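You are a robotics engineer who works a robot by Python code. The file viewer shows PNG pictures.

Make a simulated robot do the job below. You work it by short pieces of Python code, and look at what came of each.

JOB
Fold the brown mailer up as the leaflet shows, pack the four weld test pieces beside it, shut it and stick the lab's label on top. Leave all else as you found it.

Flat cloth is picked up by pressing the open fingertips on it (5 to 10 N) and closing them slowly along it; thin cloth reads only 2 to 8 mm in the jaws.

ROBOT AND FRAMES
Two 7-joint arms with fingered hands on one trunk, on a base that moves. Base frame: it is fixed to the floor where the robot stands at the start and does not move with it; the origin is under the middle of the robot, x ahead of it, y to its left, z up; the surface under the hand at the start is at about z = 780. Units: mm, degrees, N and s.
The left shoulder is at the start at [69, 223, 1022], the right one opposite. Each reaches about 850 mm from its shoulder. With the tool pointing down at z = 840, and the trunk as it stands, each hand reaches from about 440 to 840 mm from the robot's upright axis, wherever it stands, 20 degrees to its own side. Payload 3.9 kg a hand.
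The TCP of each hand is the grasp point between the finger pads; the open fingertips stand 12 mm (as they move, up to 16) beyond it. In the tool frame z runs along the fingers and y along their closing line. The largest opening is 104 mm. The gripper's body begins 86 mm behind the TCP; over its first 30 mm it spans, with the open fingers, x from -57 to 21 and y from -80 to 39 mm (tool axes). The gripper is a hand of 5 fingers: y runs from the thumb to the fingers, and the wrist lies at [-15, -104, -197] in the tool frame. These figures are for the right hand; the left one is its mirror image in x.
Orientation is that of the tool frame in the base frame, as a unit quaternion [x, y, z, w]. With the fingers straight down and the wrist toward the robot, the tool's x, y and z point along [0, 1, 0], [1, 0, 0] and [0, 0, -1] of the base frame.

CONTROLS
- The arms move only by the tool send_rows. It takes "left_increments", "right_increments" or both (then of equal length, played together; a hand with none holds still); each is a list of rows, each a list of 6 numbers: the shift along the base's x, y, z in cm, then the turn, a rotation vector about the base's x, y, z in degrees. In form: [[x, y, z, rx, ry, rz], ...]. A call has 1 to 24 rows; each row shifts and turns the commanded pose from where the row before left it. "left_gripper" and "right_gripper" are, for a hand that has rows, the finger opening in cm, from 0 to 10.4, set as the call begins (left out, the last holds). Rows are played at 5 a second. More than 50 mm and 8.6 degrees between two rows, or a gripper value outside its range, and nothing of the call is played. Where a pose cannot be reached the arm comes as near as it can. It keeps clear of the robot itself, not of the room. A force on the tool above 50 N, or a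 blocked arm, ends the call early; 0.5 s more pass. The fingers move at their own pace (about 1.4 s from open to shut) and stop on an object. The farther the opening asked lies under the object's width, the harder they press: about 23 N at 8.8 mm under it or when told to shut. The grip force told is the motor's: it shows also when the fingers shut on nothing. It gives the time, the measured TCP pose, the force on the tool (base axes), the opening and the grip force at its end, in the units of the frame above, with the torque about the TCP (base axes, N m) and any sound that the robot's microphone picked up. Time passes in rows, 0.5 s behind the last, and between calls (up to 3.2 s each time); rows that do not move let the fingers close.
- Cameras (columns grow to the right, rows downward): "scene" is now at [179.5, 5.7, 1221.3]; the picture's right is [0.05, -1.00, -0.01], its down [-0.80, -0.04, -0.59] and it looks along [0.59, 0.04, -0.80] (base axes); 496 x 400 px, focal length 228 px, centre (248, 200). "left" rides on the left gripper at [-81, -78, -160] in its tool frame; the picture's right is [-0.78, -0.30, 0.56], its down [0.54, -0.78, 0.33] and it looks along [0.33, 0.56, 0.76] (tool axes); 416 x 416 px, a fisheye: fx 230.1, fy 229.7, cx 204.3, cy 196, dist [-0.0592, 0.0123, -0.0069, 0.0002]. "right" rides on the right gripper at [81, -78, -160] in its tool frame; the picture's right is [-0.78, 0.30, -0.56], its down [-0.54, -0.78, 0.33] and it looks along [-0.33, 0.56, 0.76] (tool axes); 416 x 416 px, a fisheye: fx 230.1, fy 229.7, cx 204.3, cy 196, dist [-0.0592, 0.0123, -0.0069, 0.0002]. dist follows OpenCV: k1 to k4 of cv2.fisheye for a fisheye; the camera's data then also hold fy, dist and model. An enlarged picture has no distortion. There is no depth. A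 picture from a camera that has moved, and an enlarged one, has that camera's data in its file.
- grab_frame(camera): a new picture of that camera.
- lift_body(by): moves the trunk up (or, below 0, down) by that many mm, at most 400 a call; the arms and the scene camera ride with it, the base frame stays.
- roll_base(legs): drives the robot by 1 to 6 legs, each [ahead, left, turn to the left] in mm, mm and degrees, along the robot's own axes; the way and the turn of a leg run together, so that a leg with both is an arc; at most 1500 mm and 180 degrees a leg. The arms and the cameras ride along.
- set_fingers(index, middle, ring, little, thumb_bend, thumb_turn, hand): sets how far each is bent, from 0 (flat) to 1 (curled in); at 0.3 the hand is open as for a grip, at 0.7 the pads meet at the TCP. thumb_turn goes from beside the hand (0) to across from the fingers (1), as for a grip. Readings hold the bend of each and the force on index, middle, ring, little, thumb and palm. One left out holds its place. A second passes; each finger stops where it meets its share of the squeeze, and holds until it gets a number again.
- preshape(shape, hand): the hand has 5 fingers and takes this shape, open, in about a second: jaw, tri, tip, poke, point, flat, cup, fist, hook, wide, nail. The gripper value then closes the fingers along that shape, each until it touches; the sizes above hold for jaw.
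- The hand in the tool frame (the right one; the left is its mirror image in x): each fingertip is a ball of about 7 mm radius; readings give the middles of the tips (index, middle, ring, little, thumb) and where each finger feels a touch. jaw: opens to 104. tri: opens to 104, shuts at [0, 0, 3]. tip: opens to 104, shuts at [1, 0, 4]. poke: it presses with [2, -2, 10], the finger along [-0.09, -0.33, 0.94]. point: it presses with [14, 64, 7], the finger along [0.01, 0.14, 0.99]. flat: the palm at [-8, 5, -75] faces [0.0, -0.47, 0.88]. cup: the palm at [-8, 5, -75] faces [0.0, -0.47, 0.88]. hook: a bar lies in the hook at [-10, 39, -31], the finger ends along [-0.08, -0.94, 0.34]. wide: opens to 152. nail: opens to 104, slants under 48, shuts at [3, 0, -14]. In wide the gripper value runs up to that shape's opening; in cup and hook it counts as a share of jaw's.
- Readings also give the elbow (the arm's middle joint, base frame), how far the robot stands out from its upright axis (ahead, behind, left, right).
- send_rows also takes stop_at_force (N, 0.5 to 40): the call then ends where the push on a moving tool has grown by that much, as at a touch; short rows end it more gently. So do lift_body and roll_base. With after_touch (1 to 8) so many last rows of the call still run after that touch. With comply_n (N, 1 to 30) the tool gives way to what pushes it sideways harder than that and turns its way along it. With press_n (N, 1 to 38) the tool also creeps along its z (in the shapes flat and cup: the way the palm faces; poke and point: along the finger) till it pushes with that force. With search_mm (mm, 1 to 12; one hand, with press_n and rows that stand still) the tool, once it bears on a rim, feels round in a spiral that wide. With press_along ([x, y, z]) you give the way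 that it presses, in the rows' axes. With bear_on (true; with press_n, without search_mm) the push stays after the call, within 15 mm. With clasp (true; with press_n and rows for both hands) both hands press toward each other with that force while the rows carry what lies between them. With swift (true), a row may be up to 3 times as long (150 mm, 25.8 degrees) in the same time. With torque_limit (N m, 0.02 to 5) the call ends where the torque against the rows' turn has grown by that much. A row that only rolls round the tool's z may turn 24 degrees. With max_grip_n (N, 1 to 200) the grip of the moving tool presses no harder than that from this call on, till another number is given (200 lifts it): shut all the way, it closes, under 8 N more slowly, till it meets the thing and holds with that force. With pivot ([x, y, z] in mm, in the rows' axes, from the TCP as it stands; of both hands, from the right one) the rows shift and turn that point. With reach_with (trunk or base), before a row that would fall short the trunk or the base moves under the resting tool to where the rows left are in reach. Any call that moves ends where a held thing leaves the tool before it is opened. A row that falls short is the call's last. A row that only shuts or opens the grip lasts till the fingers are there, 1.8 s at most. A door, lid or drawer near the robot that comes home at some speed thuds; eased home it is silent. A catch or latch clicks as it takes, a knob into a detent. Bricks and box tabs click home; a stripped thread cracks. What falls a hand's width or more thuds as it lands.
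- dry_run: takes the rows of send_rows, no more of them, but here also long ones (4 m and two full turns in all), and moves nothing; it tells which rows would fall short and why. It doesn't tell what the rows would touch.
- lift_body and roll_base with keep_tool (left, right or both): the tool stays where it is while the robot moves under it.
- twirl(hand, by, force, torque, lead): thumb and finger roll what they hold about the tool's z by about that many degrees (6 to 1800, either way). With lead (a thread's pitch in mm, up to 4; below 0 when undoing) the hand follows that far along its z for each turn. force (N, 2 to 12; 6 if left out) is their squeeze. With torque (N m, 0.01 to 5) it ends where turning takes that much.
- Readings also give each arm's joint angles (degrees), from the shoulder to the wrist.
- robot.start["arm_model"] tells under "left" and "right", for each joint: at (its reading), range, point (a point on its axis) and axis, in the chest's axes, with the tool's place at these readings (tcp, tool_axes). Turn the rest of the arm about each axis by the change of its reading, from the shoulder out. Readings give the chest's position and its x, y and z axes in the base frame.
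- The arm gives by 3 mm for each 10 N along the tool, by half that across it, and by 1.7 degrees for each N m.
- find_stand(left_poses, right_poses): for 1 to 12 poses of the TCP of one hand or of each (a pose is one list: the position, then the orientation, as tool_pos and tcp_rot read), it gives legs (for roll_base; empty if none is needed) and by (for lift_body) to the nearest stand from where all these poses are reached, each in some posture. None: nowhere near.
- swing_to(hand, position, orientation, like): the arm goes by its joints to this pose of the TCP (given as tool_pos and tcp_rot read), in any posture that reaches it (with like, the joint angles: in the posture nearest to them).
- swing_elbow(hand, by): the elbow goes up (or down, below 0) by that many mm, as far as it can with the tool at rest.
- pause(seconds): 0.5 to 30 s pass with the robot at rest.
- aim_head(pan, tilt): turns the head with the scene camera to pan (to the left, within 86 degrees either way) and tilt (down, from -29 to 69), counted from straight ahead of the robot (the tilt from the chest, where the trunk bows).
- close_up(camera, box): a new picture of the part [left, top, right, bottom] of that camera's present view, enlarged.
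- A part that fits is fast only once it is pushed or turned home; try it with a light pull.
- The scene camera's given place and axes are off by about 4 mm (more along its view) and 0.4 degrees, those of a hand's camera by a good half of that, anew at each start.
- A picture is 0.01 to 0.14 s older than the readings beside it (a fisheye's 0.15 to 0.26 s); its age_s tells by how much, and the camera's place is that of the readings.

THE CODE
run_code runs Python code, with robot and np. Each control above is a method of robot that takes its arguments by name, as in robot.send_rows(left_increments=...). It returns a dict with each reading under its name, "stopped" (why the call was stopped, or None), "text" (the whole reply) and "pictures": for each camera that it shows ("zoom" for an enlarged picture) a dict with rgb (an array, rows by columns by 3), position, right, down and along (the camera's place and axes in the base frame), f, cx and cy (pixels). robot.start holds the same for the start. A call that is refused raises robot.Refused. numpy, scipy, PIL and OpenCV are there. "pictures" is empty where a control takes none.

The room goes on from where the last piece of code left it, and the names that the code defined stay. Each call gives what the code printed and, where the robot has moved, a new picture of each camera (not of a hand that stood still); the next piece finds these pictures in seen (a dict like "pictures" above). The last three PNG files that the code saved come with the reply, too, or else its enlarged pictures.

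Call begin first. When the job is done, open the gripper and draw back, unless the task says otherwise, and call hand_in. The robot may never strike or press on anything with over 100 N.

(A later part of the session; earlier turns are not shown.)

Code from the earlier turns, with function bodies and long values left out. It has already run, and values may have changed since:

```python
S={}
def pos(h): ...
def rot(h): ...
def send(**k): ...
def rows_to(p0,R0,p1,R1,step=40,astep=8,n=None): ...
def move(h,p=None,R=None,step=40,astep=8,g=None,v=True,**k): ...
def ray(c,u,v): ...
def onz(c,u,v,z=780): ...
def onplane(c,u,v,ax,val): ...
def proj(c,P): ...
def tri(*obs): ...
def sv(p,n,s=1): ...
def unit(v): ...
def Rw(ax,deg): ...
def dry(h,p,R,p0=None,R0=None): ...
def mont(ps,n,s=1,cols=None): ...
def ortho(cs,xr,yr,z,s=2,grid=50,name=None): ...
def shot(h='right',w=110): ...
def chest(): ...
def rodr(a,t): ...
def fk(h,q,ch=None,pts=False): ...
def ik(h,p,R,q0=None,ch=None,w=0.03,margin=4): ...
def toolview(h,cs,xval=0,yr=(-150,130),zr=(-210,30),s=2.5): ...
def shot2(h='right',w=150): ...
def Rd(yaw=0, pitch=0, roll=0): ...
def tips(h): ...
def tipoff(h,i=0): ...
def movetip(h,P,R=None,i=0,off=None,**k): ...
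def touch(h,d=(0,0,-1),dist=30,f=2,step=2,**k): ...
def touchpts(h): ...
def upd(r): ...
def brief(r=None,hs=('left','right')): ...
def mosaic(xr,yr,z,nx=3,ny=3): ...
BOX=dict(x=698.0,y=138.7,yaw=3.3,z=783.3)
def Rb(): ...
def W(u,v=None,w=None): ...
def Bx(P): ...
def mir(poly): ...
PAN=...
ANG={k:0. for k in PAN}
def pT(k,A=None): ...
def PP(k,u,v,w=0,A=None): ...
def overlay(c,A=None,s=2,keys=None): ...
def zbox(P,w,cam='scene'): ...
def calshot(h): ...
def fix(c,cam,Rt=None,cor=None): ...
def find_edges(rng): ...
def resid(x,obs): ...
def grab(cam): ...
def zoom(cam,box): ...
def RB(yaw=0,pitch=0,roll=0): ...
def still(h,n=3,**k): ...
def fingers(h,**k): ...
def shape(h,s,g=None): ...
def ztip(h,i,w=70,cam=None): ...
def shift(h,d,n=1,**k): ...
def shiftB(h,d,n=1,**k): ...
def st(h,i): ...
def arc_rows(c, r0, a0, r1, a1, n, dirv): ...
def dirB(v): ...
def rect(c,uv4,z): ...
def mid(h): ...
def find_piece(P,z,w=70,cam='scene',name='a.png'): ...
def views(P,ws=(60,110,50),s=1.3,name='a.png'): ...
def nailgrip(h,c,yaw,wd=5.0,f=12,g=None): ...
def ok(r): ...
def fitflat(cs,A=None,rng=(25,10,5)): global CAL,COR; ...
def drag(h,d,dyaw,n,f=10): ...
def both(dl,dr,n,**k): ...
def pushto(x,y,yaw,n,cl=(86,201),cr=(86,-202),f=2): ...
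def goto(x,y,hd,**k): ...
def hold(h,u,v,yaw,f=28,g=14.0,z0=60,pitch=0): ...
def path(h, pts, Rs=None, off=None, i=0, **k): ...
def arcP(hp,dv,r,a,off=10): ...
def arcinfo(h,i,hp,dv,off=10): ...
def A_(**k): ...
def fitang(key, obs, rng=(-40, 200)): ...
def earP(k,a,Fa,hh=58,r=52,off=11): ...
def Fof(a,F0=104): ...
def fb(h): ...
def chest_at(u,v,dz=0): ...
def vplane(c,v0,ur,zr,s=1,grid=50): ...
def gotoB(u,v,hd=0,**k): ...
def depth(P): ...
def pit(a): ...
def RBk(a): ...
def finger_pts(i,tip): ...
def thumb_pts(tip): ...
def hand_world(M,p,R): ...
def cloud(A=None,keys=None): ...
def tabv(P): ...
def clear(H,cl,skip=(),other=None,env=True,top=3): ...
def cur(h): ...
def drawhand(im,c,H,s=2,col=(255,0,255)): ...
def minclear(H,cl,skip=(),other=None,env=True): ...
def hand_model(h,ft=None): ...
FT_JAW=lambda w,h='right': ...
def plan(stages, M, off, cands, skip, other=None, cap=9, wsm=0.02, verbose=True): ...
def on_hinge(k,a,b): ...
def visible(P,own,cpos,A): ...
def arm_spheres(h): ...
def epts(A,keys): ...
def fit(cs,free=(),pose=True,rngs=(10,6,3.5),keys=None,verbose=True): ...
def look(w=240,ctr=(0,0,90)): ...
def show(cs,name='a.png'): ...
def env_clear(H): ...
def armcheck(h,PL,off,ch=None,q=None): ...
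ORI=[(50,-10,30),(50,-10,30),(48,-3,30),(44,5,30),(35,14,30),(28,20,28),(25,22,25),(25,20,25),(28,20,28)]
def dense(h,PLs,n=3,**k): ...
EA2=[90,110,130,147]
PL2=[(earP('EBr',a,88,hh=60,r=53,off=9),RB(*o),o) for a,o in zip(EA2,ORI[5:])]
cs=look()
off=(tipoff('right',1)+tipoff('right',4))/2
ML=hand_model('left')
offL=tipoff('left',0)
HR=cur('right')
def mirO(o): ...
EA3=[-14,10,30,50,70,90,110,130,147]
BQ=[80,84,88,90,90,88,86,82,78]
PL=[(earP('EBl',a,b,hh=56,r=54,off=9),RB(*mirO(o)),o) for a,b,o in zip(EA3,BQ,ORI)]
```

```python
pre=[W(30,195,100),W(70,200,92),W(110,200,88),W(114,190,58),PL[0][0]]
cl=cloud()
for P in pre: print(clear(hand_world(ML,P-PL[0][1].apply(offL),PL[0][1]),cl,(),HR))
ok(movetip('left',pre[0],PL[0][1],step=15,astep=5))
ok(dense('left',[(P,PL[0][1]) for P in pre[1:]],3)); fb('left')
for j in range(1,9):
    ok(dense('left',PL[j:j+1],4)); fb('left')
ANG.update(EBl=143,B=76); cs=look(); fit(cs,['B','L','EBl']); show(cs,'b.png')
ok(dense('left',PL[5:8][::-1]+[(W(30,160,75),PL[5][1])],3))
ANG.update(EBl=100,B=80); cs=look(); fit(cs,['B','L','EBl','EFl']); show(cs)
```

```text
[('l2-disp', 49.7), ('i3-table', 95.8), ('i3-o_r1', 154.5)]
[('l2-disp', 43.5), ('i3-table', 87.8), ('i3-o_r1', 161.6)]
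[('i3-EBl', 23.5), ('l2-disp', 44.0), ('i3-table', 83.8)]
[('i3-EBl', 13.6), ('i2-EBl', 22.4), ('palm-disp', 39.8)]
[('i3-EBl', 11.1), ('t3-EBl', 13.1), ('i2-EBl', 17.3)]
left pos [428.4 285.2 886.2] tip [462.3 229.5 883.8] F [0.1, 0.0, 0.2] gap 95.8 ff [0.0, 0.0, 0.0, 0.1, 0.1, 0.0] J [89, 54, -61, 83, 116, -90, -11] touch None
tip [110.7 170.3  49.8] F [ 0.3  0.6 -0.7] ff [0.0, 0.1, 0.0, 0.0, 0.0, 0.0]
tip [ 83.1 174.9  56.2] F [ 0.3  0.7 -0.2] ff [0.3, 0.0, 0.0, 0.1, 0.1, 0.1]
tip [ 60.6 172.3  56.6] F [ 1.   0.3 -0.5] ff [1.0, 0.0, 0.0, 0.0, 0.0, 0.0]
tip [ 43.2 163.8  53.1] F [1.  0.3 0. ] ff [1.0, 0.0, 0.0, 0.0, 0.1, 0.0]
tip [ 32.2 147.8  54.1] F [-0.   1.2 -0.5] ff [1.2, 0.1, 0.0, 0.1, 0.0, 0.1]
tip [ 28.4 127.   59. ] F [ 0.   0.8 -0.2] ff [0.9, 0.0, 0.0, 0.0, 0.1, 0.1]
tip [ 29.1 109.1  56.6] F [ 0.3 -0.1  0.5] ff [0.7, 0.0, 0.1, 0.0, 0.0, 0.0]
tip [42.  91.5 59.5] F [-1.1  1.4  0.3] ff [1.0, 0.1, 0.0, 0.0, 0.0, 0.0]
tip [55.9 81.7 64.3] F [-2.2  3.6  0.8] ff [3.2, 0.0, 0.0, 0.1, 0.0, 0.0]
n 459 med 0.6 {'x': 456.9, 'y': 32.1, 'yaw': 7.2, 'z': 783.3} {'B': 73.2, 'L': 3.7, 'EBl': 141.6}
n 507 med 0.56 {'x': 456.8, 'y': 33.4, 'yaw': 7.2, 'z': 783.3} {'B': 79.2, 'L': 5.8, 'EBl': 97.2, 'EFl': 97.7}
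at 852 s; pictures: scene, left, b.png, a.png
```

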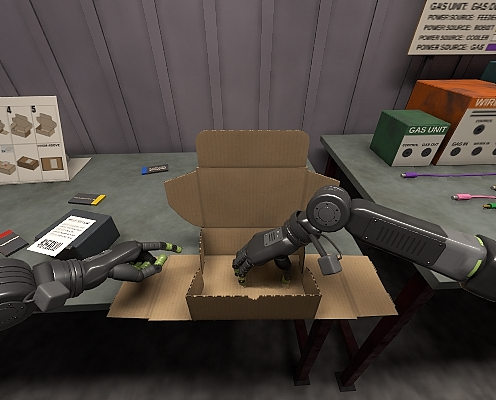

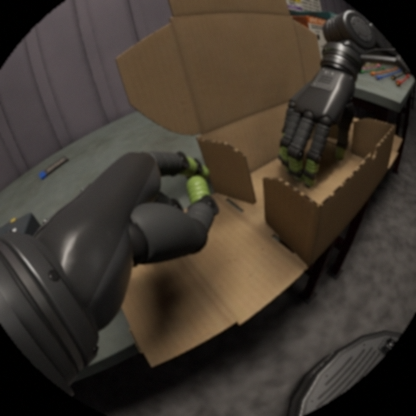

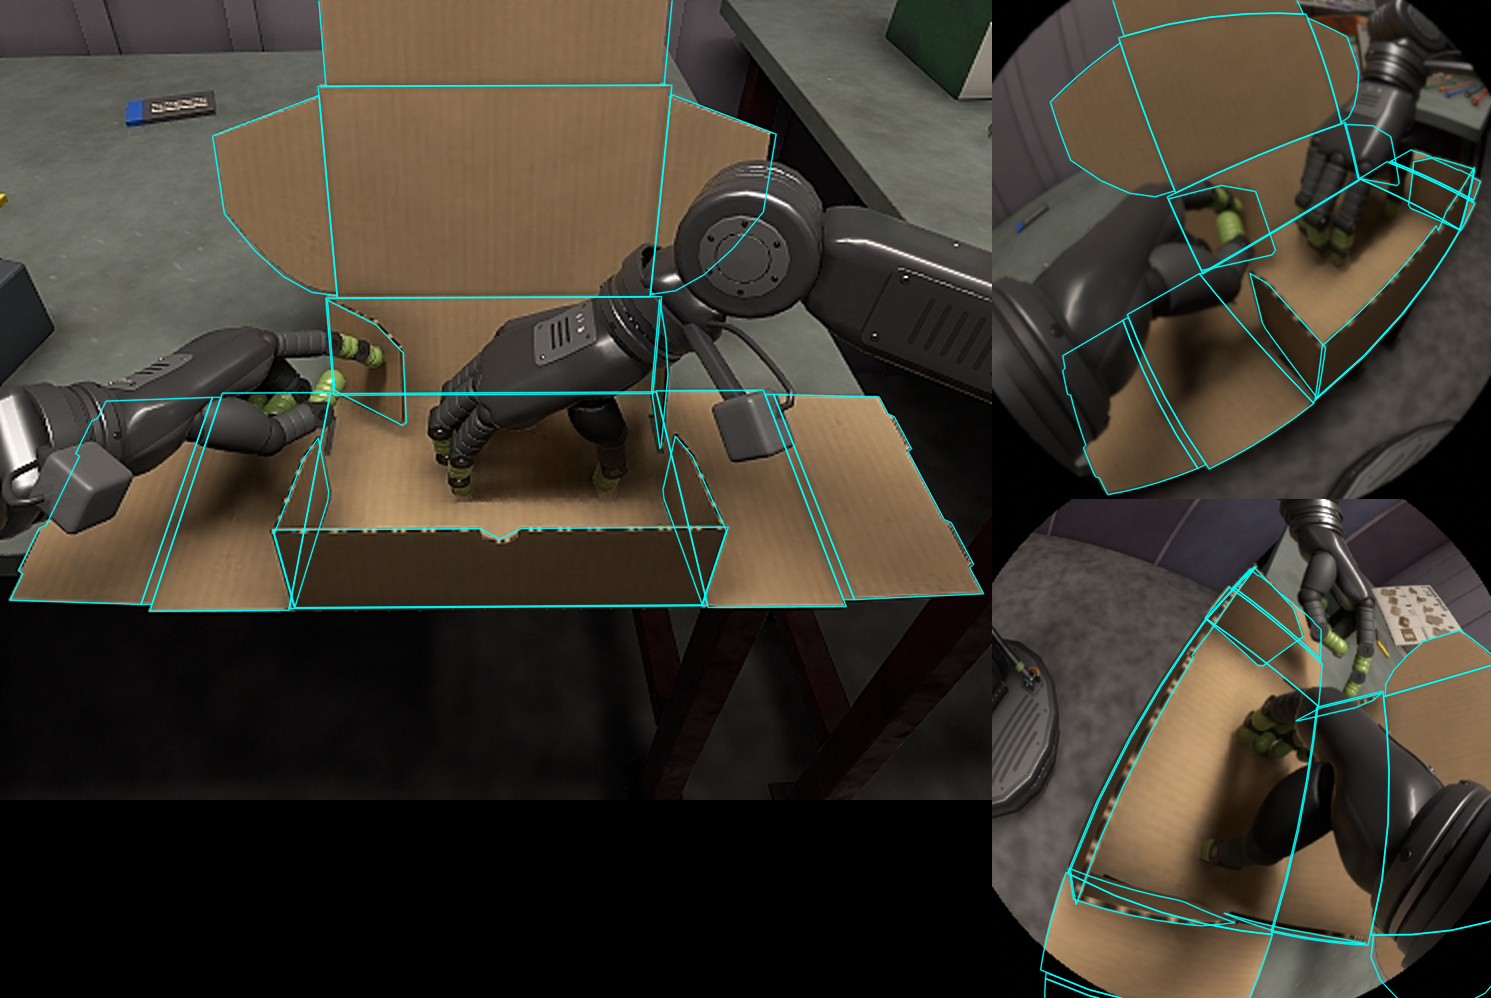

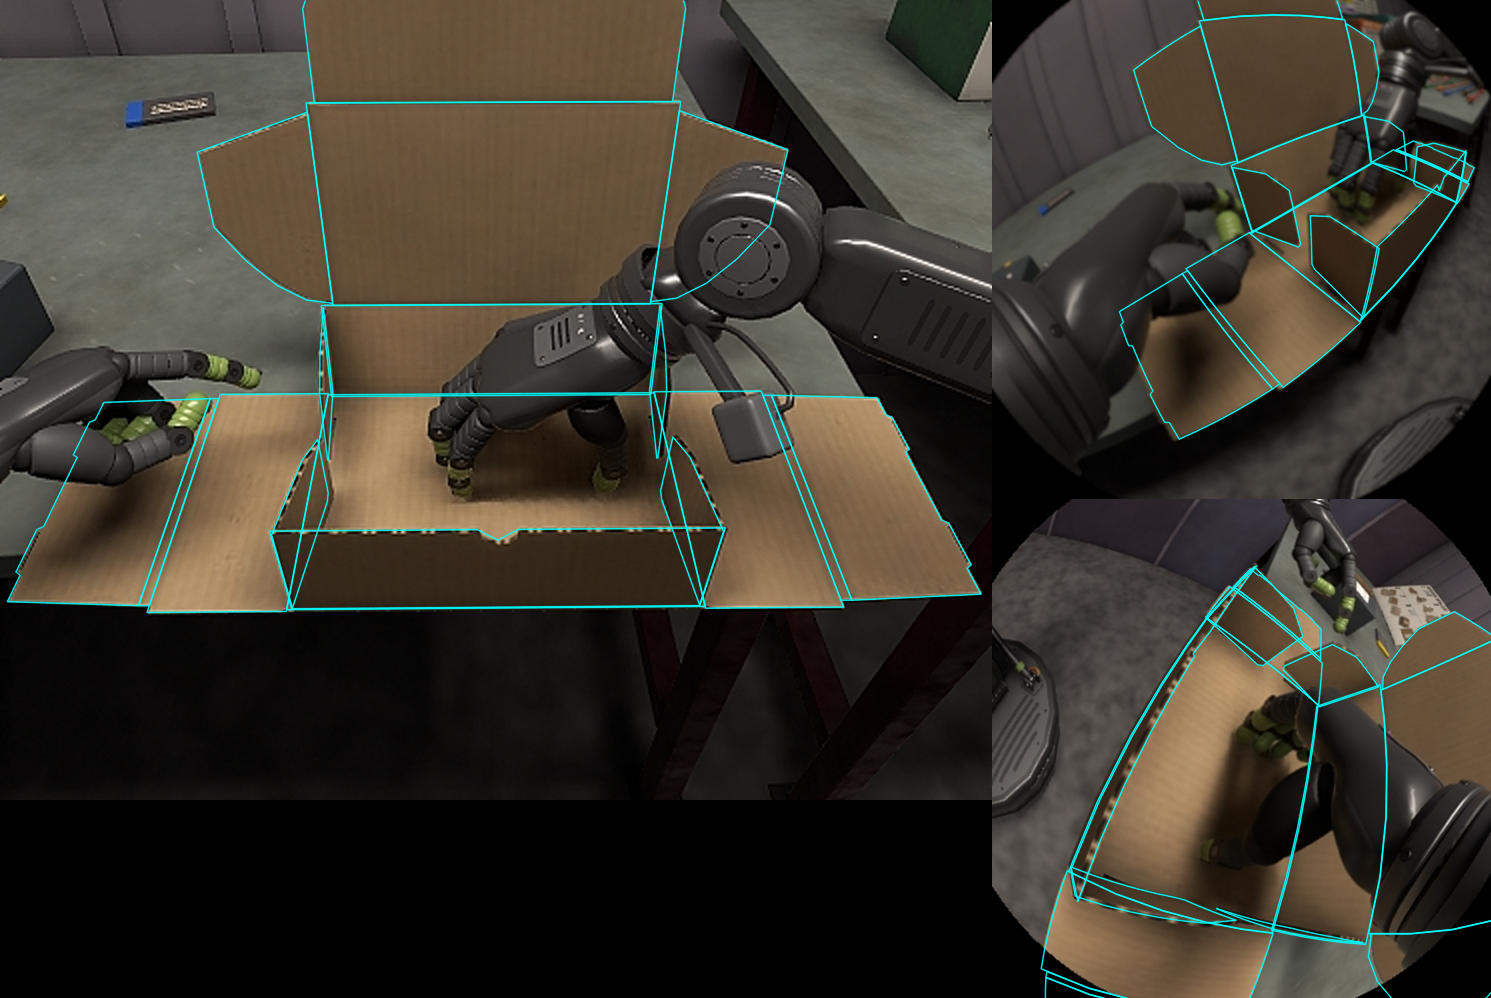

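```python
shiftB('left',[-40,20,70],4); move('left',W(-120,250,150),RB(-10,15),v=False)
shift('right',[0,0,10],2); still('right',4,right_gripper=5.5)
gotoB(-560,30,0,keep_tool='right')
hold('right',0,-50,88,f=24,z0=20)
shape('left','nail',4.5); fingers('left',index=1.0); fingers('left',index=1.0)
ML=hand_model('left'); offL=tipoff('left',4); HR=cur('right')
def sideA(n,S_,t): return {'S'+n:S_,'R'+n:t/2,'I'+n:t/2}
def sideP(n,S_,t,u=-62,r=66,off=11): 
    s=1 if n=='l' else -1
    return PP('I'+n,u,s*(211.4+r),-off,A_(**sideA(n,S_,t)))
ST=[(0,0),(15,8),(30,14),(45,15),(60,15),(75,15),(89,16),(89,35),(89,55),(89,75),(89,95)]
R=RB(-5,22)
PL=[(sideP('l',a,t),R,None) for a,t in ST]
for (a,t),(P,R_,_) in zip(ST,PL): print(a,t,Bx(P).round(),clear(hand_world(ML,P-R_.apply(offL),R_),cloud(A_(**sideA('l',a,t))),(43,),HR,top=4))
armcheck('left',PL,offL); print(depth(W(-62,277,0)))
```

```text
base [-98.6, -6.5, 7.1]
right pos [458.9 -17.2 794.8] tip [450.1  16.4 789.8] F [0.1, -5.1, 24.2] gap 55.3 ff [11.3, 2.2, 0.0, 0.0, 10.1, 0.0] J [88, 36, -74, 85, 103, -69, -44] touch [array([445.6,  17.8, 782.4]), array([462.6,  17.8, 783.3]), None, None, array([458. , -58.4, 782. ])]
0 0 [-62. 277. -11.] [('t2-Il', 0.6), ('m2-Il', 8.4), ('m3-Il', 8.9), ('m2-table', 11.2)]
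15 8 [-62. 273.  39.] [('t2-Il', -0.1), ('m2-Il', 3.4), ('m3-Il', 3.9), ('i2-Il', 12.2)]
30 14 [-62. 254.  82.] [('t2-Il', -0.4), ('m2-Il', 0.3), ('m3-Il', 0.8), ('i2-Il', 8.3)]
45 15 [-62. 227. 114.] [('t2-Il', -0.3), ('m2-Il', 2.3), ('m3-Il', 2.8), ('i2-Il', 4.5)]
60 15 [-62. 193. 137.] [('t2-Il', -0.1), ('i2-Il', 3.5), ('i3-Il', 4.0), ('m2-Il', 6.5)]
75 15 [-62. 155. 150.] [('t2-Il', 0.3), ('i2-Il', 5.4), ('i3-Il', 5.9), ('i1-Il', 11.1)]
89 16 [-62. 117. 153.] [('t2-Il', 0.9), ('i2-Il', 9.3), ('i3-Il', 9.8), ('i1-Il', 14.2)]
89 35 [-62.  94. 147.] [('t2-Il', 1.8), ('i2-Il', 15.4), ('i3-Il', 15.9), ('i1-Il', 19.8)]
89 55 [-62.  74. 133.] [('t2-Il', 3.1), ('i2-Il', 21.8), ('i3-Il', 22.3), ('i1-o_palm', 92.3)]
89 75 [-62.  60. 114.] [('t2-Il', 4.4), ('i1-o_palm', 69.1), ('t2-table', 120.7), ('l1-disp', 242.2)]
89 95 [-62.  54.  90.] [('t2-F', 4.7), ('i1-o_palm', 51.5), ('t2-table', 99.7), ('l1-disp', 245.0)]
[ 56.  65. -60. 128.  16. -59.  68.] 0.0 [ 15. 531. 916.] {'table': 156, 'neigh': 610, 'disp': 151}
[ 63.  65. -58. 130.  25. -65.  64.] 0.0 [ 25. 533. 931.] {'table': 192, 'neigh': 610, 'disp': 165}
[ 70.  61. -56. 132.  31. -73.  62.] 0.0 [ 53. 525. 937.] {'table': 227, 'neigh': 599, 'disp': 189}
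[ 76.  55. -55. 132.  34. -81.  62.] 0.0 [ 88. 510. 941.] {'table': 242, 'neigh': 580, 'disp': 208}
[ 81.  48. -56. 131.  35. -89.  63.] 0.0 [128. 486. 945.] {'table': 216, 'neigh': 555, 'disp': 207}
[ 84.  40. -58. 129.  34. -95.  65.] 0.0 [165. 456. 950.] {'table': 195, 'neigh': 524, 'disp': 178}
[ 86.  32. -61. 126.  31. -99.  67.] 0.0 [194. 423. 953.] {'table': 180, 'neigh': 491, 'disp': 157}
[  87.   28.  -63.  125.   29. -100.   69.] 0.0 [207. 404. 950.] {'table': 172, 'neigh': 468, 'disp': 147}
[  86.   25.  -66.  123.   26. -101.   70.] 0.0 [215. 388. 943.] {'table': 163, 'neigh': 445, 'disp': 140}
[  84.   23.  -68.  122.   23. -100.   72.] 0.0 [218. 378. 933.] {'table': 155, 'neigh': 425, 'disp': 137}
[ 82.  23. -71. 122.  20. -99.  73.] 0.0 [215. 374. 920.] {'table': 149, 'neigh': 411, 'disp': 137}
-18.417012935437636
at 871 s; pictures: scene, right, left
```

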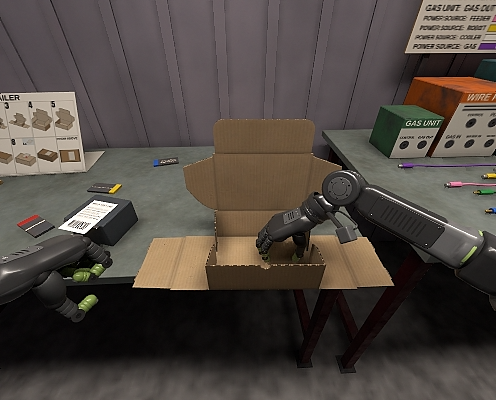

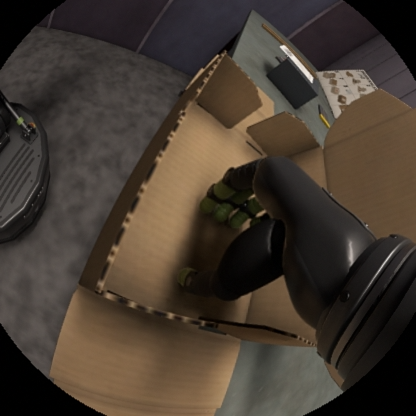

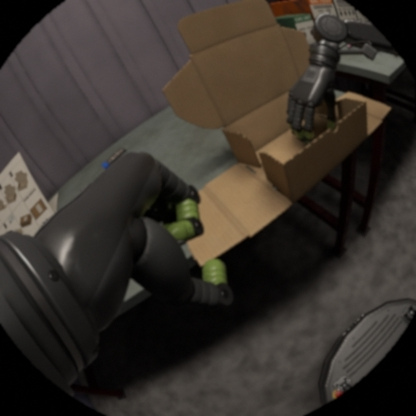

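```python
R=RB(-5,30)
PL=[(sideP('l',a,t),R,None) for a,t in ST]
for (a,t),(P,R_,_) in list(zip(ST,PL))[:5]: print(a,t,clear(hand_world(ML,P-R_.apply(offL),R_),cloud(A_(**sideA('l',a,t))),(43,),HR,top=3))
ok(movetip('left',W(-105,277,100),R,i=4,v=False))
ok(movetip('left',W(-100,277,-16),R,i=4,v=False,step=20))
ok(movetip('left',W(-62,277,-16),R,i=4,v=False,step=6,stop_at_force=4))
def fb(h,i=0): print('tip',Bx(tips(h)[i]).round(1),'F',Rb().inv().apply(S[h+'_force']).round(1),'ff',S[h+'_finger forces'])
fb('left',4)
for j in range(0,5):
    ok(dense('left',PL[j:j+1],4,i=4)); fb('left',4)
ANG.update(sideA('l',60,15)); cs=look(); fit(cs,['Sl','Il','B','EBl','EFl']); show(cs)
```

```text
0 0 [('t2-Il', 2.7), ('m2-Il', 11.6), ('m3-Il', 12.1)]
15 8 [('t2-Il', 1.6), ('m2-Il', 6.3), ('m3-Il', 6.8)]
30 14 [('t2-Il', 0.9), ('m2-Il', 3.4), ('m3-Il', 3.9)]
45 15 [('t2-Il', 0.6), ('m2-Il', 5.0), ('m3-Il', 5.5)]
60 15 [('t2-Il', 0.4), ('i2-Il', 4.9), ('i3-Il', 5.4)]
  | stopped in row 23 (left hand): the force on the tool changed by as much as was asked; the commanded pose now lies on the row's line, as far along as the tool got
left pos [378.9 296.9 791.3] tip [346.4 291.9 840. ] F [-0.3, -0.4, 0.4] gap 35.1 ff [0.1, 0.0, 0.0, 0.1, 0.0, 0.1] J [56, 71, -63, 134, 8, -55, 76] touch None
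right pos [458.9 -13.3 794.5] tip [449.8  20.1 790. ] F [-2.2, 2.0, 25.3] gap 55.8 ff [2.8, 5.8, 0.0, 0.0, 16.5, 0.0] J [88, 35, -74, 85, 103, -69, -44] touch [array([445.9,  21.8, 782.8]), array([462.8,  21.5, 782.9]), None, None, array([458.3, -53. , 783.3])]
Traceback (most recent call last):
  File "code93", line 7, in <module>
    ok(movetip('left',W(-62,277,-16),R,i=4,v=False,step=6,stop_at_force=4))
    ~~^^^^^^^^^^^^^^^^^^^^^^^^^^^^^^^^^^^^^^^^^^^^^^^^^^^^^^^^^^^^^^^^^^^^^
  File "code41", line 4, in ok
    brief(r); raise RuntimeError(r['stopped'])
              ^^^^^^^^^^^^^^^^^^^^^^^^^^^^^^^^
RuntimeError: stopped in row 23 (left hand): the force on the tool changed by as much as was asked; the commanded pose now lies on the row's line, as far along as the tool got
at 879 s; pictures: scene, left
```

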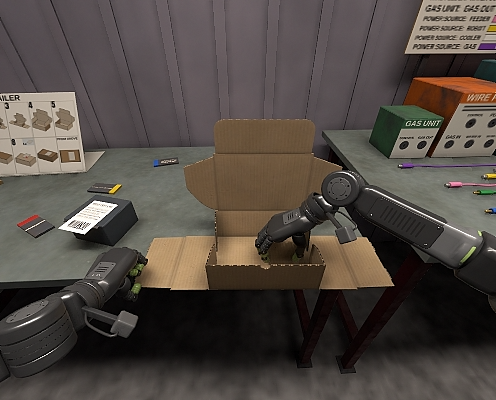

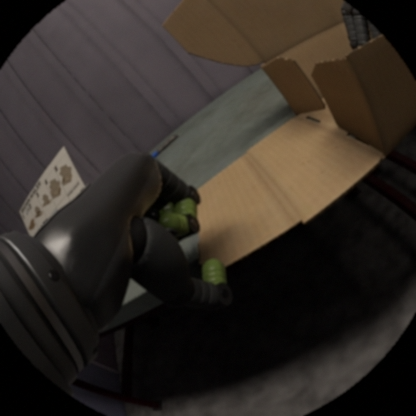

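```python
def ok(r):
    bad=[l for l in r['text'].split('\n') if 'out of reach' in l or 'short by' in l]
    if r.get('stopped') or bad: 
        brief(r); raise RuntimeError(r.get('stopped') or bad[0])
    return r
fb('left',4); print(S['left_elbow'])
shift('left',[0,0,15],2)
print(dry('left',W(-100,277,-16)-R.apply(offL),R)['text'])
print(dry('left',W(-90,277,-16)-RB(-20,30).apply(offL),RB(-20,30))['text'])
```

```text
Traceback (most recent call last):
  File "code94", line 7, in <module>
    fb('left',4); print(S['left_elbow'])
    ~~^^^^^^^^^^
TypeError: fb() takes 1 positional argument but 2 were given
at 879 s; pictures: none, as the robot has not moved
```

```python
def fb(h,i=0): print('tip',Bx(tips(h)[i]).round(1),'F',Rb().inv().apply(S[h+'_force']).round(1),'ff',S[h+'_finger forces'])
fb('left',4); print(S['left_elbow'])
shift('left',[0,0,15],2)
print(dry('left',W(-100,277,-16)-R.apply(offL),R)['text'])
print(dry('left',W(-90,277,-16)-RB(-20,30).apply(offL),RB(-20,30))['text'])
```

```text
tip [-78.9 274.1   7.1] F [-0.3 -0.4  0.4] ff [0.1, 0.0, 0.0, 0.1, 0.0, 0.1]
[-2.6, 539.3, 938.9]
every row is in reach
left fingertips at the last pose, as now bent (base frame): [[323.0, 289.0, 816.0], [329.0, 304.0, 807.0], [322.0, 320.0, 813.0], [317.0, 331.0, 818.0], [322.0, 294.0, 766.0]]
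every row is in reach
left fingertips at the last pose, as now bent (base frame): [[331.0, 291.0, 816.0], [341.0, 304.0, 807.0], [338.0, 321.0, 813.0], [336.0, 333.0, 818.0], [332.0, 296.0, 766.0]]
at 880 s; pictures: scene, left
```

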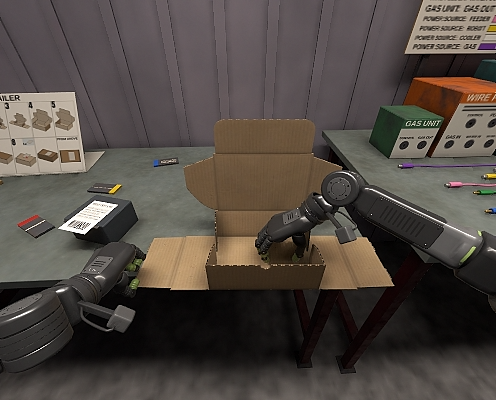

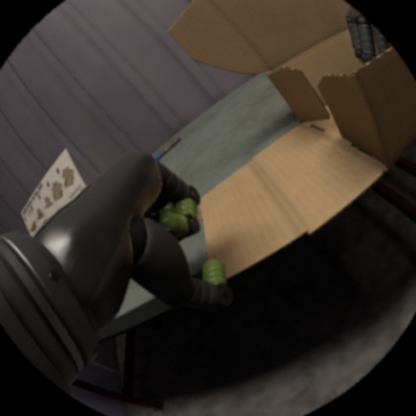

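```python
cs=look(); fit(cs,['B','L'],rngs=(8,5,3.5))
PL=[(sideP('l',a,t),R,None) for a,t in ST]
ok(movetip('left',W(-96,277,20),R,i=4,v=False,step=10))
ok(movetip('left',W(-96,277,-16),R,i=4,v=False,step=15)); fb('left',4)
ok(movetip('left',W(-62,277,-16),R,i=4,v=False,step=6,stop_at_force=4)); fb('left',4)
for j in range(0,5):
    ok(dense('left',PL[j:j+1],4,i=4)); fb('left',4)
ANG.update(sideA('l',60,15)); cs=look(); fit(cs,['Sl','Il','B','EBl','EFl']); show(cs)
```

```text
n 501 med 0.59 {'x': 458.3, 'y': 32.4, 'yaw': 7.0, 'z': 783.3} {'B': 78.7, 'L': 7.8}
tip [-96.2 277.1 -16.3] F [ 0.4  0.1 -0.6] ff [0.0, 0.0, 0.1, 0.0, 0.0, 0.0]
tip [-62.9 278.3 -15.5] F [-0.2 -0.4  0. ] ff [0.1, 0.0, 0.1, 0.0, 0.0, 0.0]
tip [-62.6 276.6 -10.5] F [ 0.4 -0.3 -0.3] ff [0.0, 0.1, 0.0, 0.1, 0.1, 0.1]
tip [-59.4 273.6  36.6] F [ 0.6 -0.3 -0.6] ff [0.0, 0.0, 0.0, 0.0, 0.9, 0.0]
tip [-62.8 252.8  82. ] F [ 0.7  0.8 -0.1] ff [0.1, 0.0, 0.1, 0.0, 0.8, 0.1]
tip [-61.5 227.5 113.9] F [ 0.5  0.7 -2.3] ff [0.0, 0.0, 0.1, 0.1, 0.9, 0.0]
tip [-62.7 194.3 138.1] F [ 1.4  0.8 -0.9] ff [0.0, 0.1, 0.0, 0.1, 0.7, 0.1]
n 519 med 0.57 {'x': 457.1, 'y': 31.4, 'yaw': 7.2, 'z': 783.3} {'Sl': 60.9, 'Il': 2.4, 'B': 78.8, 'EBl': 98.2, 'EFl': 97.1}
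at 891 s; pictures: scene, left, a.png
```

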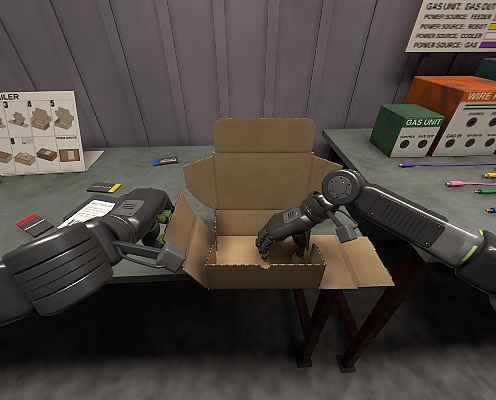

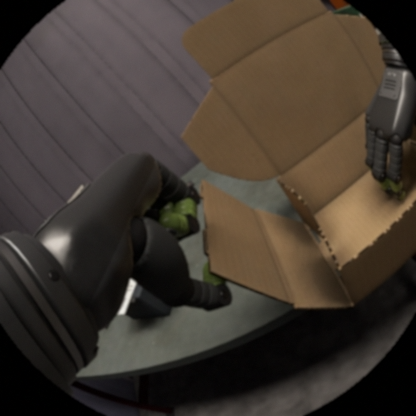

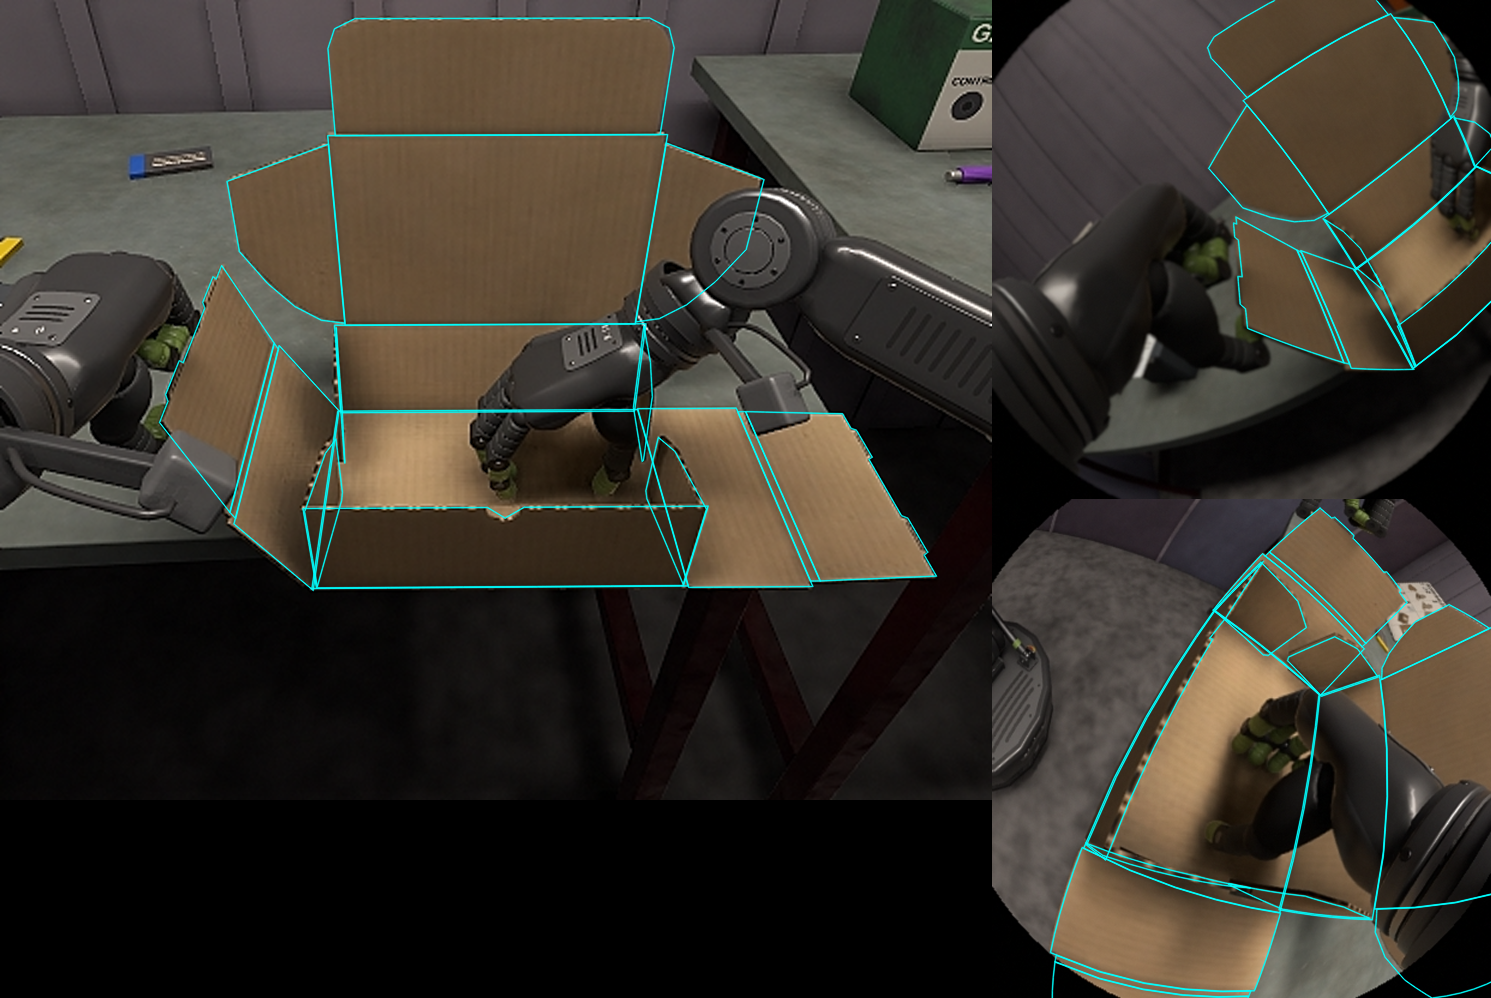

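```python
for j in range(5,9):
    ok(dense('left',PL[j:j+1],4,i=4)); fb('left',4)
ANG.update(sideA('l',89,55)); cs=look(); fit(cs,['Sl','Il','B','EBl','EFl']); show(cs,'b.png')
for j in range(9,11):
    ok(dense('left',PL[j:j+1],4,i=4)); fb('left',4)
ANG.update(sideA('l',89,93)); cs=look(); fit(cs,['Sl','Il','B','F']); show(cs)
mont([zbox(W(-70,115,75),45),zbox(W(-70,115,75),90,'left'),zbox(W(-20,115,75),130,'right')],'c.png',1.3)
```

```text
tip [-60.5 154.9 151.9] F [ 0.4  1.  -1.1] ff [0.1, 0.0, 0.1, 0.1, 0.7, 0.0]
tip [-59.9 118.  153.9] F [ 0.1 -0.   0.7] ff [0.1, 0.0, 0.0, 0.1, 0.6, 0.0]
tip [-59.7  95.1 146.8] F [-0.   2.3  0. ] ff [0.0, 0.0, 0.1, 0.0, 1.9, 0.1]
tip [-60.9  76.5 133. ] F [0.5 1.5 1.1] ff [0.0, 0.0, 0.1, 0.1, 1.9, 0.0]
n 425 med 0.44 {'x': 457.1, 'y': 31.6, 'yaw': 7.3, 'z': 783.3} {'Sl': 87.1, 'Il': 28.5, 'B': 78.4, 'EBl': 96.0, 'EFl': 97.2}
tip [-59.9  60.  112.7] F [-0.2  1.2  1.3] ff [0.1, 0.1, 0.0, 0.0, 1.8, 0.0]
tip [-61.7  55.5  91.6] F [0.1 0.7 4.3] ff [0.0, 0.0, 0.0, 0.0, 3.9, 0.0]
n 382 med 0.38 {'x': 456.6, 'y': 31.0, 'yaw': 7.4, 'z': 783.3} {'Sl': 89.9, 'Il': 46.9, 'B': 78.7, 'F': 92.3}
at 899 s; pictures: scene, left, b.png, a.png, c.png
```

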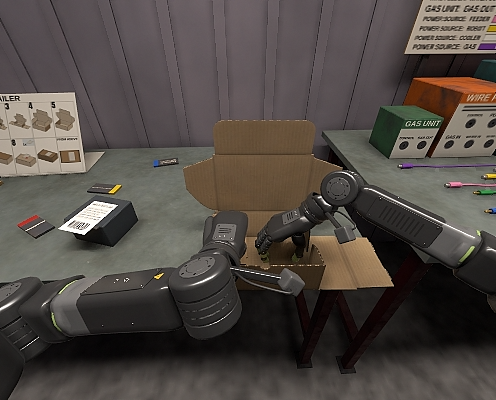

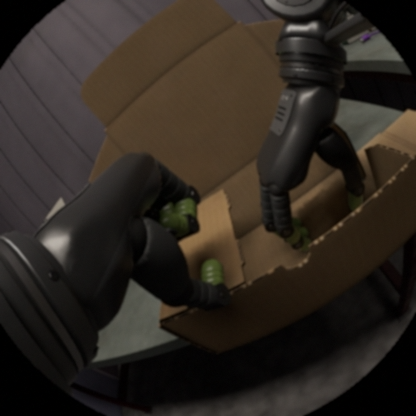

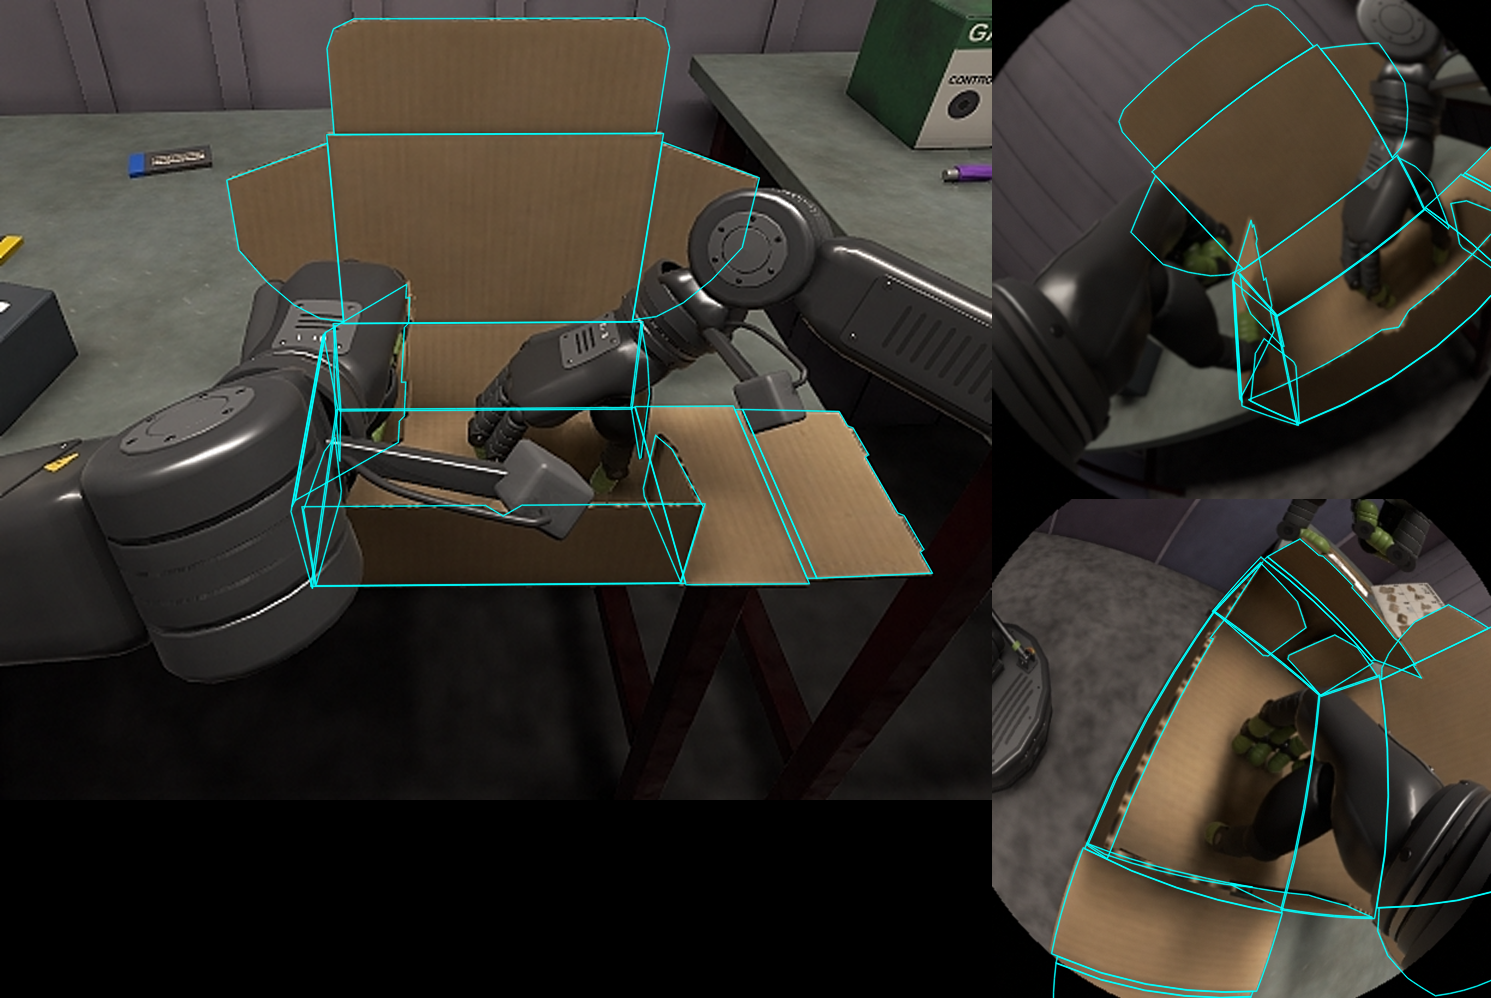

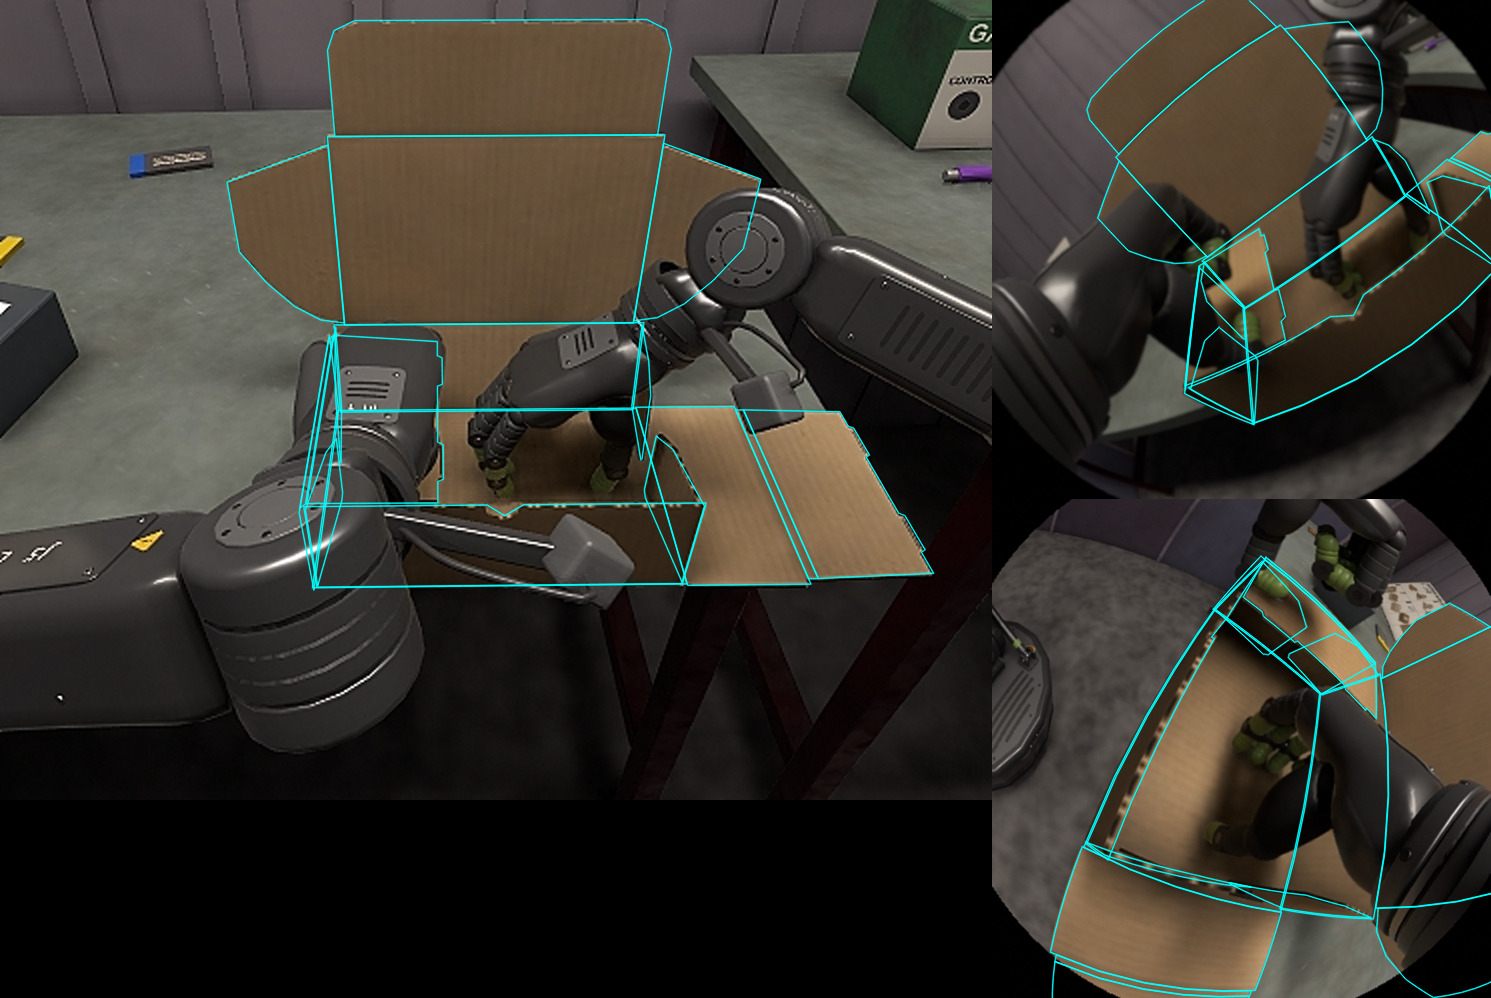

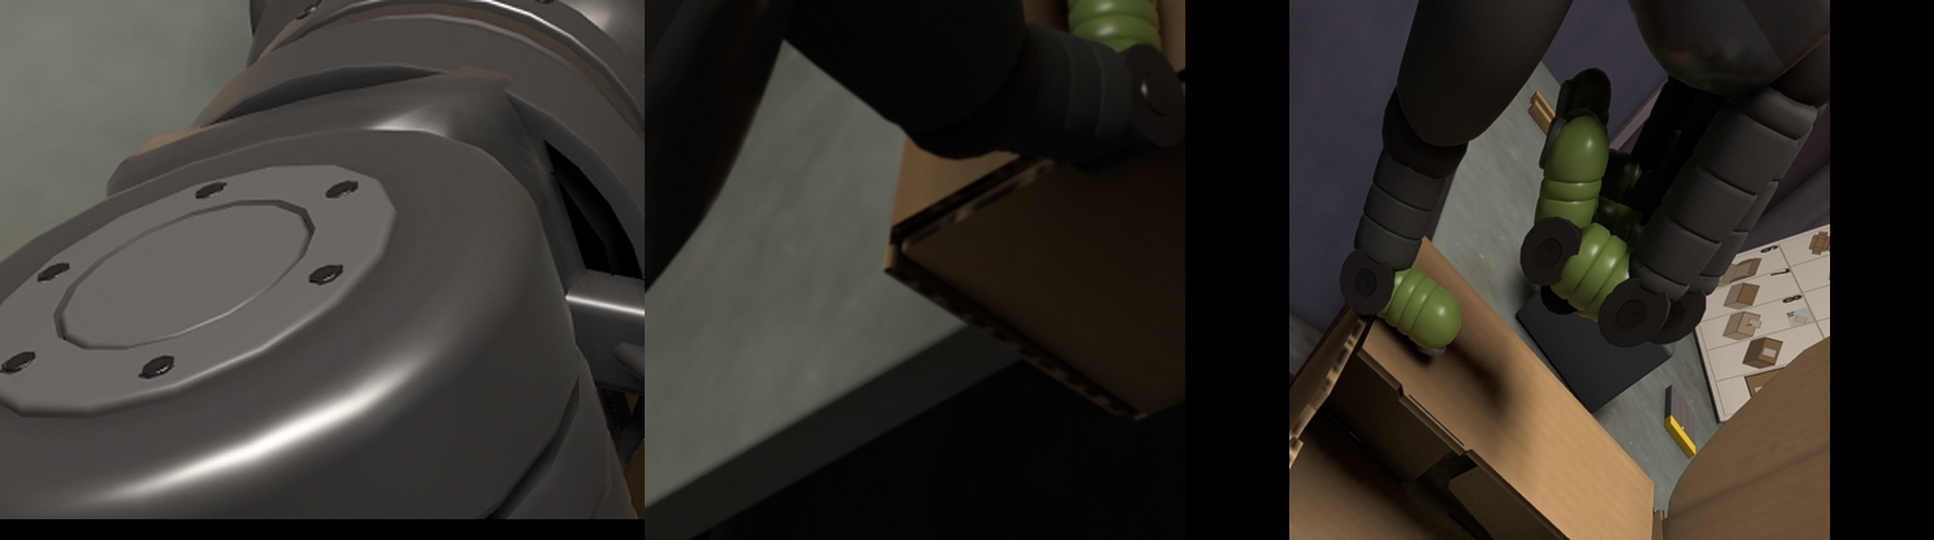

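```python
import inspect
print(BOX); print(ANG); print(ST)
print(PAN)
cs=look(); show(cs)
```

```text
{'x': 456.6247801422157, 'y': 31.000136831958955, 'yaw': 7.417120629725023, 'z': 783.3}
{'base': 0.0, 'F': 92.2761979911198, 'B': 78.71571031256089, 'L': 7.819290692314973, 'T': -0.6851472505172772, 'EFl': 97.15112602531697, 'EBl': 96.00763868668474, 'Sl': 89.86287344316511, 'Rl': 46.5, 'Il': 46.880357281301485, 'Wl': 0.0, 'EFr': 96.78939664948571, 'EBr': 97.75322597347942, 'Sr': 0.0, 'Rr': 0.0, 'Ir': 0.0, 'Wr': 0.0}
[(0, 0), (15, 8), (30, 14), (45, 15), (60, 15), (75, 15), (89, 16), (89, 35), (89, 55), (89, 75), (89, 95)]
{'base': (None, None, None, [(-79.6, -123.38), (-79.6, 123.38), (79.6, 123.38), (79.6, -123.38)]), 'F': ('base', (np.float64(-79.6), np.float64(0.0)), (0, 1), [(-79.6, -120.6935), (-160.195, -120.6935), (-160.195, -10.945), (-150.245, 0.0), (-160.195, 10.945), (-160.195, 120.6935), (-79.6, 120.6935)]), 'B': ('base', (np.float64(79.6), np.float64(0.0)), (0, -1), [(79.6, -120.6935), (161.19, -120.6935), (161.19, 120.6935), (79.6, 120.6935)]), 'L': ('B', (np.float64(161.19), np.float64(0.0)), (0, -1), [(161.19, -112.435), (316.41, -112.435), (316.41, 112.435), (161.19, 112.435)]), 'T': ('L', (np.float64(316.41), np.float64(0.0)), (0, -1), [(316.41, -107.46), (373.125, -107.46), (385.065, -102.485), (391.035, -89.55), (391.035, 89.55), (385.065, 102.485), (373.125, 107.46), (316.41, 107.46)]), 'EFl': ('F', (np.float64(0.0), np.float64(120.6935)), (1, 0), [(-82.585, 120.6935), (-82.585, 191.04), (-86.565, 195.02), (-142.285, 195.02), (-155.22, 170.145), (-158.7025, 120.6935)]), 'EBl': ('B', (np.float64(0.0), np.float64(120.6935)), (1, 0), [(82.585, 120.6935), (82.585, 191.04), (86.565, 195.02), (142.285, 195.02), (155.22, 170.145), (158.7025, 120.6935)]),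 'Sl': ('base', (np.float64(0.0), np.float64(123.38)), (1, 0), [(-80.595, 123.38), (-80.595, 204.97), (80.595, 204.97), (80.595, 123.38)]), 'Rl': ('Sl', (np.float64(0.0), np.float64(204.97)), (1, 0), [(-76.615, 204.97), (-76.615, 211.4375), (76.615, 211.4375), (76.615, 204.97)]), 'Il': ('Rl', (np.float64(0.0), np.float64(211.4375)), (1, 0), [(-76.615, 211.4375), (-73.63, 290.0425), (-57.71, 290.0425), (-55.72, 293.525), (-27.86, 293.525), (-25.87, 290.0425), (25.87, 290.0425), (27.86, 293.525), (55.72, 293.525), (57.71, 290.0425), (73.63, 290.0425), (76.615, 211.4375)]), 'Wl': ('L', (np.float64(0.0), np.float64(112.435)), (1, 0), [(163.18, 112.435), (166.165, 130.345), (179.1, 149.25), (199.995, 167.16), (227.855, 184.075), (283.575, 184.075), (310.44, 112.435)]), 'EFr': ('F', (np.float64(0.0), np.float64(-120.6935)), (-1, 0), [(-82.585, -120.6935), (-82.585, -191.04), (-86.565, -195.02), (-142.285, -195.02), (-155.22, -170.145), (-158.7025, -120.6935)]), 'EBr': ('B', (np.float64(0.0), np.float64(-120.6935)), (-1, 0), [(82.585, -120.6935), (82.585, -191.04), (86.565, -195.02), (142.285, -195.02), (155.22, -170.145), (158.7025, -120.6935)]), 'Sr': ('base', (np.float64(0.0), np.float64(-123.38)), (-1, 0), [(-80.595, -123.38), (-80.595, -204.97), (80.595, -204.97), (80.595, -123.38)]), 'Rr': ('Sr', (np.float64(0.0), np.float64(-204.97)), (-1, 0), [(-76.615, -204.97), (-76.615, -211.4375), (76.615, -211.4375), (76.615, -204.97)]), 'Ir': ('Rr', (np.float64(0.0), np.float64(-211.4375)), (-1, 0), [(-76.615, -211.4375), (-73.63, -290.0425), (-57.71, -290.0425), (-55.72, -293.525), (-27.86, -293.525), (-25.87, -290.0425), (25.87, -290.0425), (27.86, -293.525), (55.72, -293.525), (57.71, -290.0425), (73.63, -290.0425), (76.615, -211.4375)]), 'Wr': ('L', (np.float64(0.0), np.float64(-112.435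)), (-1, 0), [(163.18, -112.435), (166.165, -130.345), (179.1, -149.25), (199.995, -167.16), (227.855, -184.075), (283.575, -184.075), (310.44, -112.435)])}
at 899 s; pictures: a.png
```

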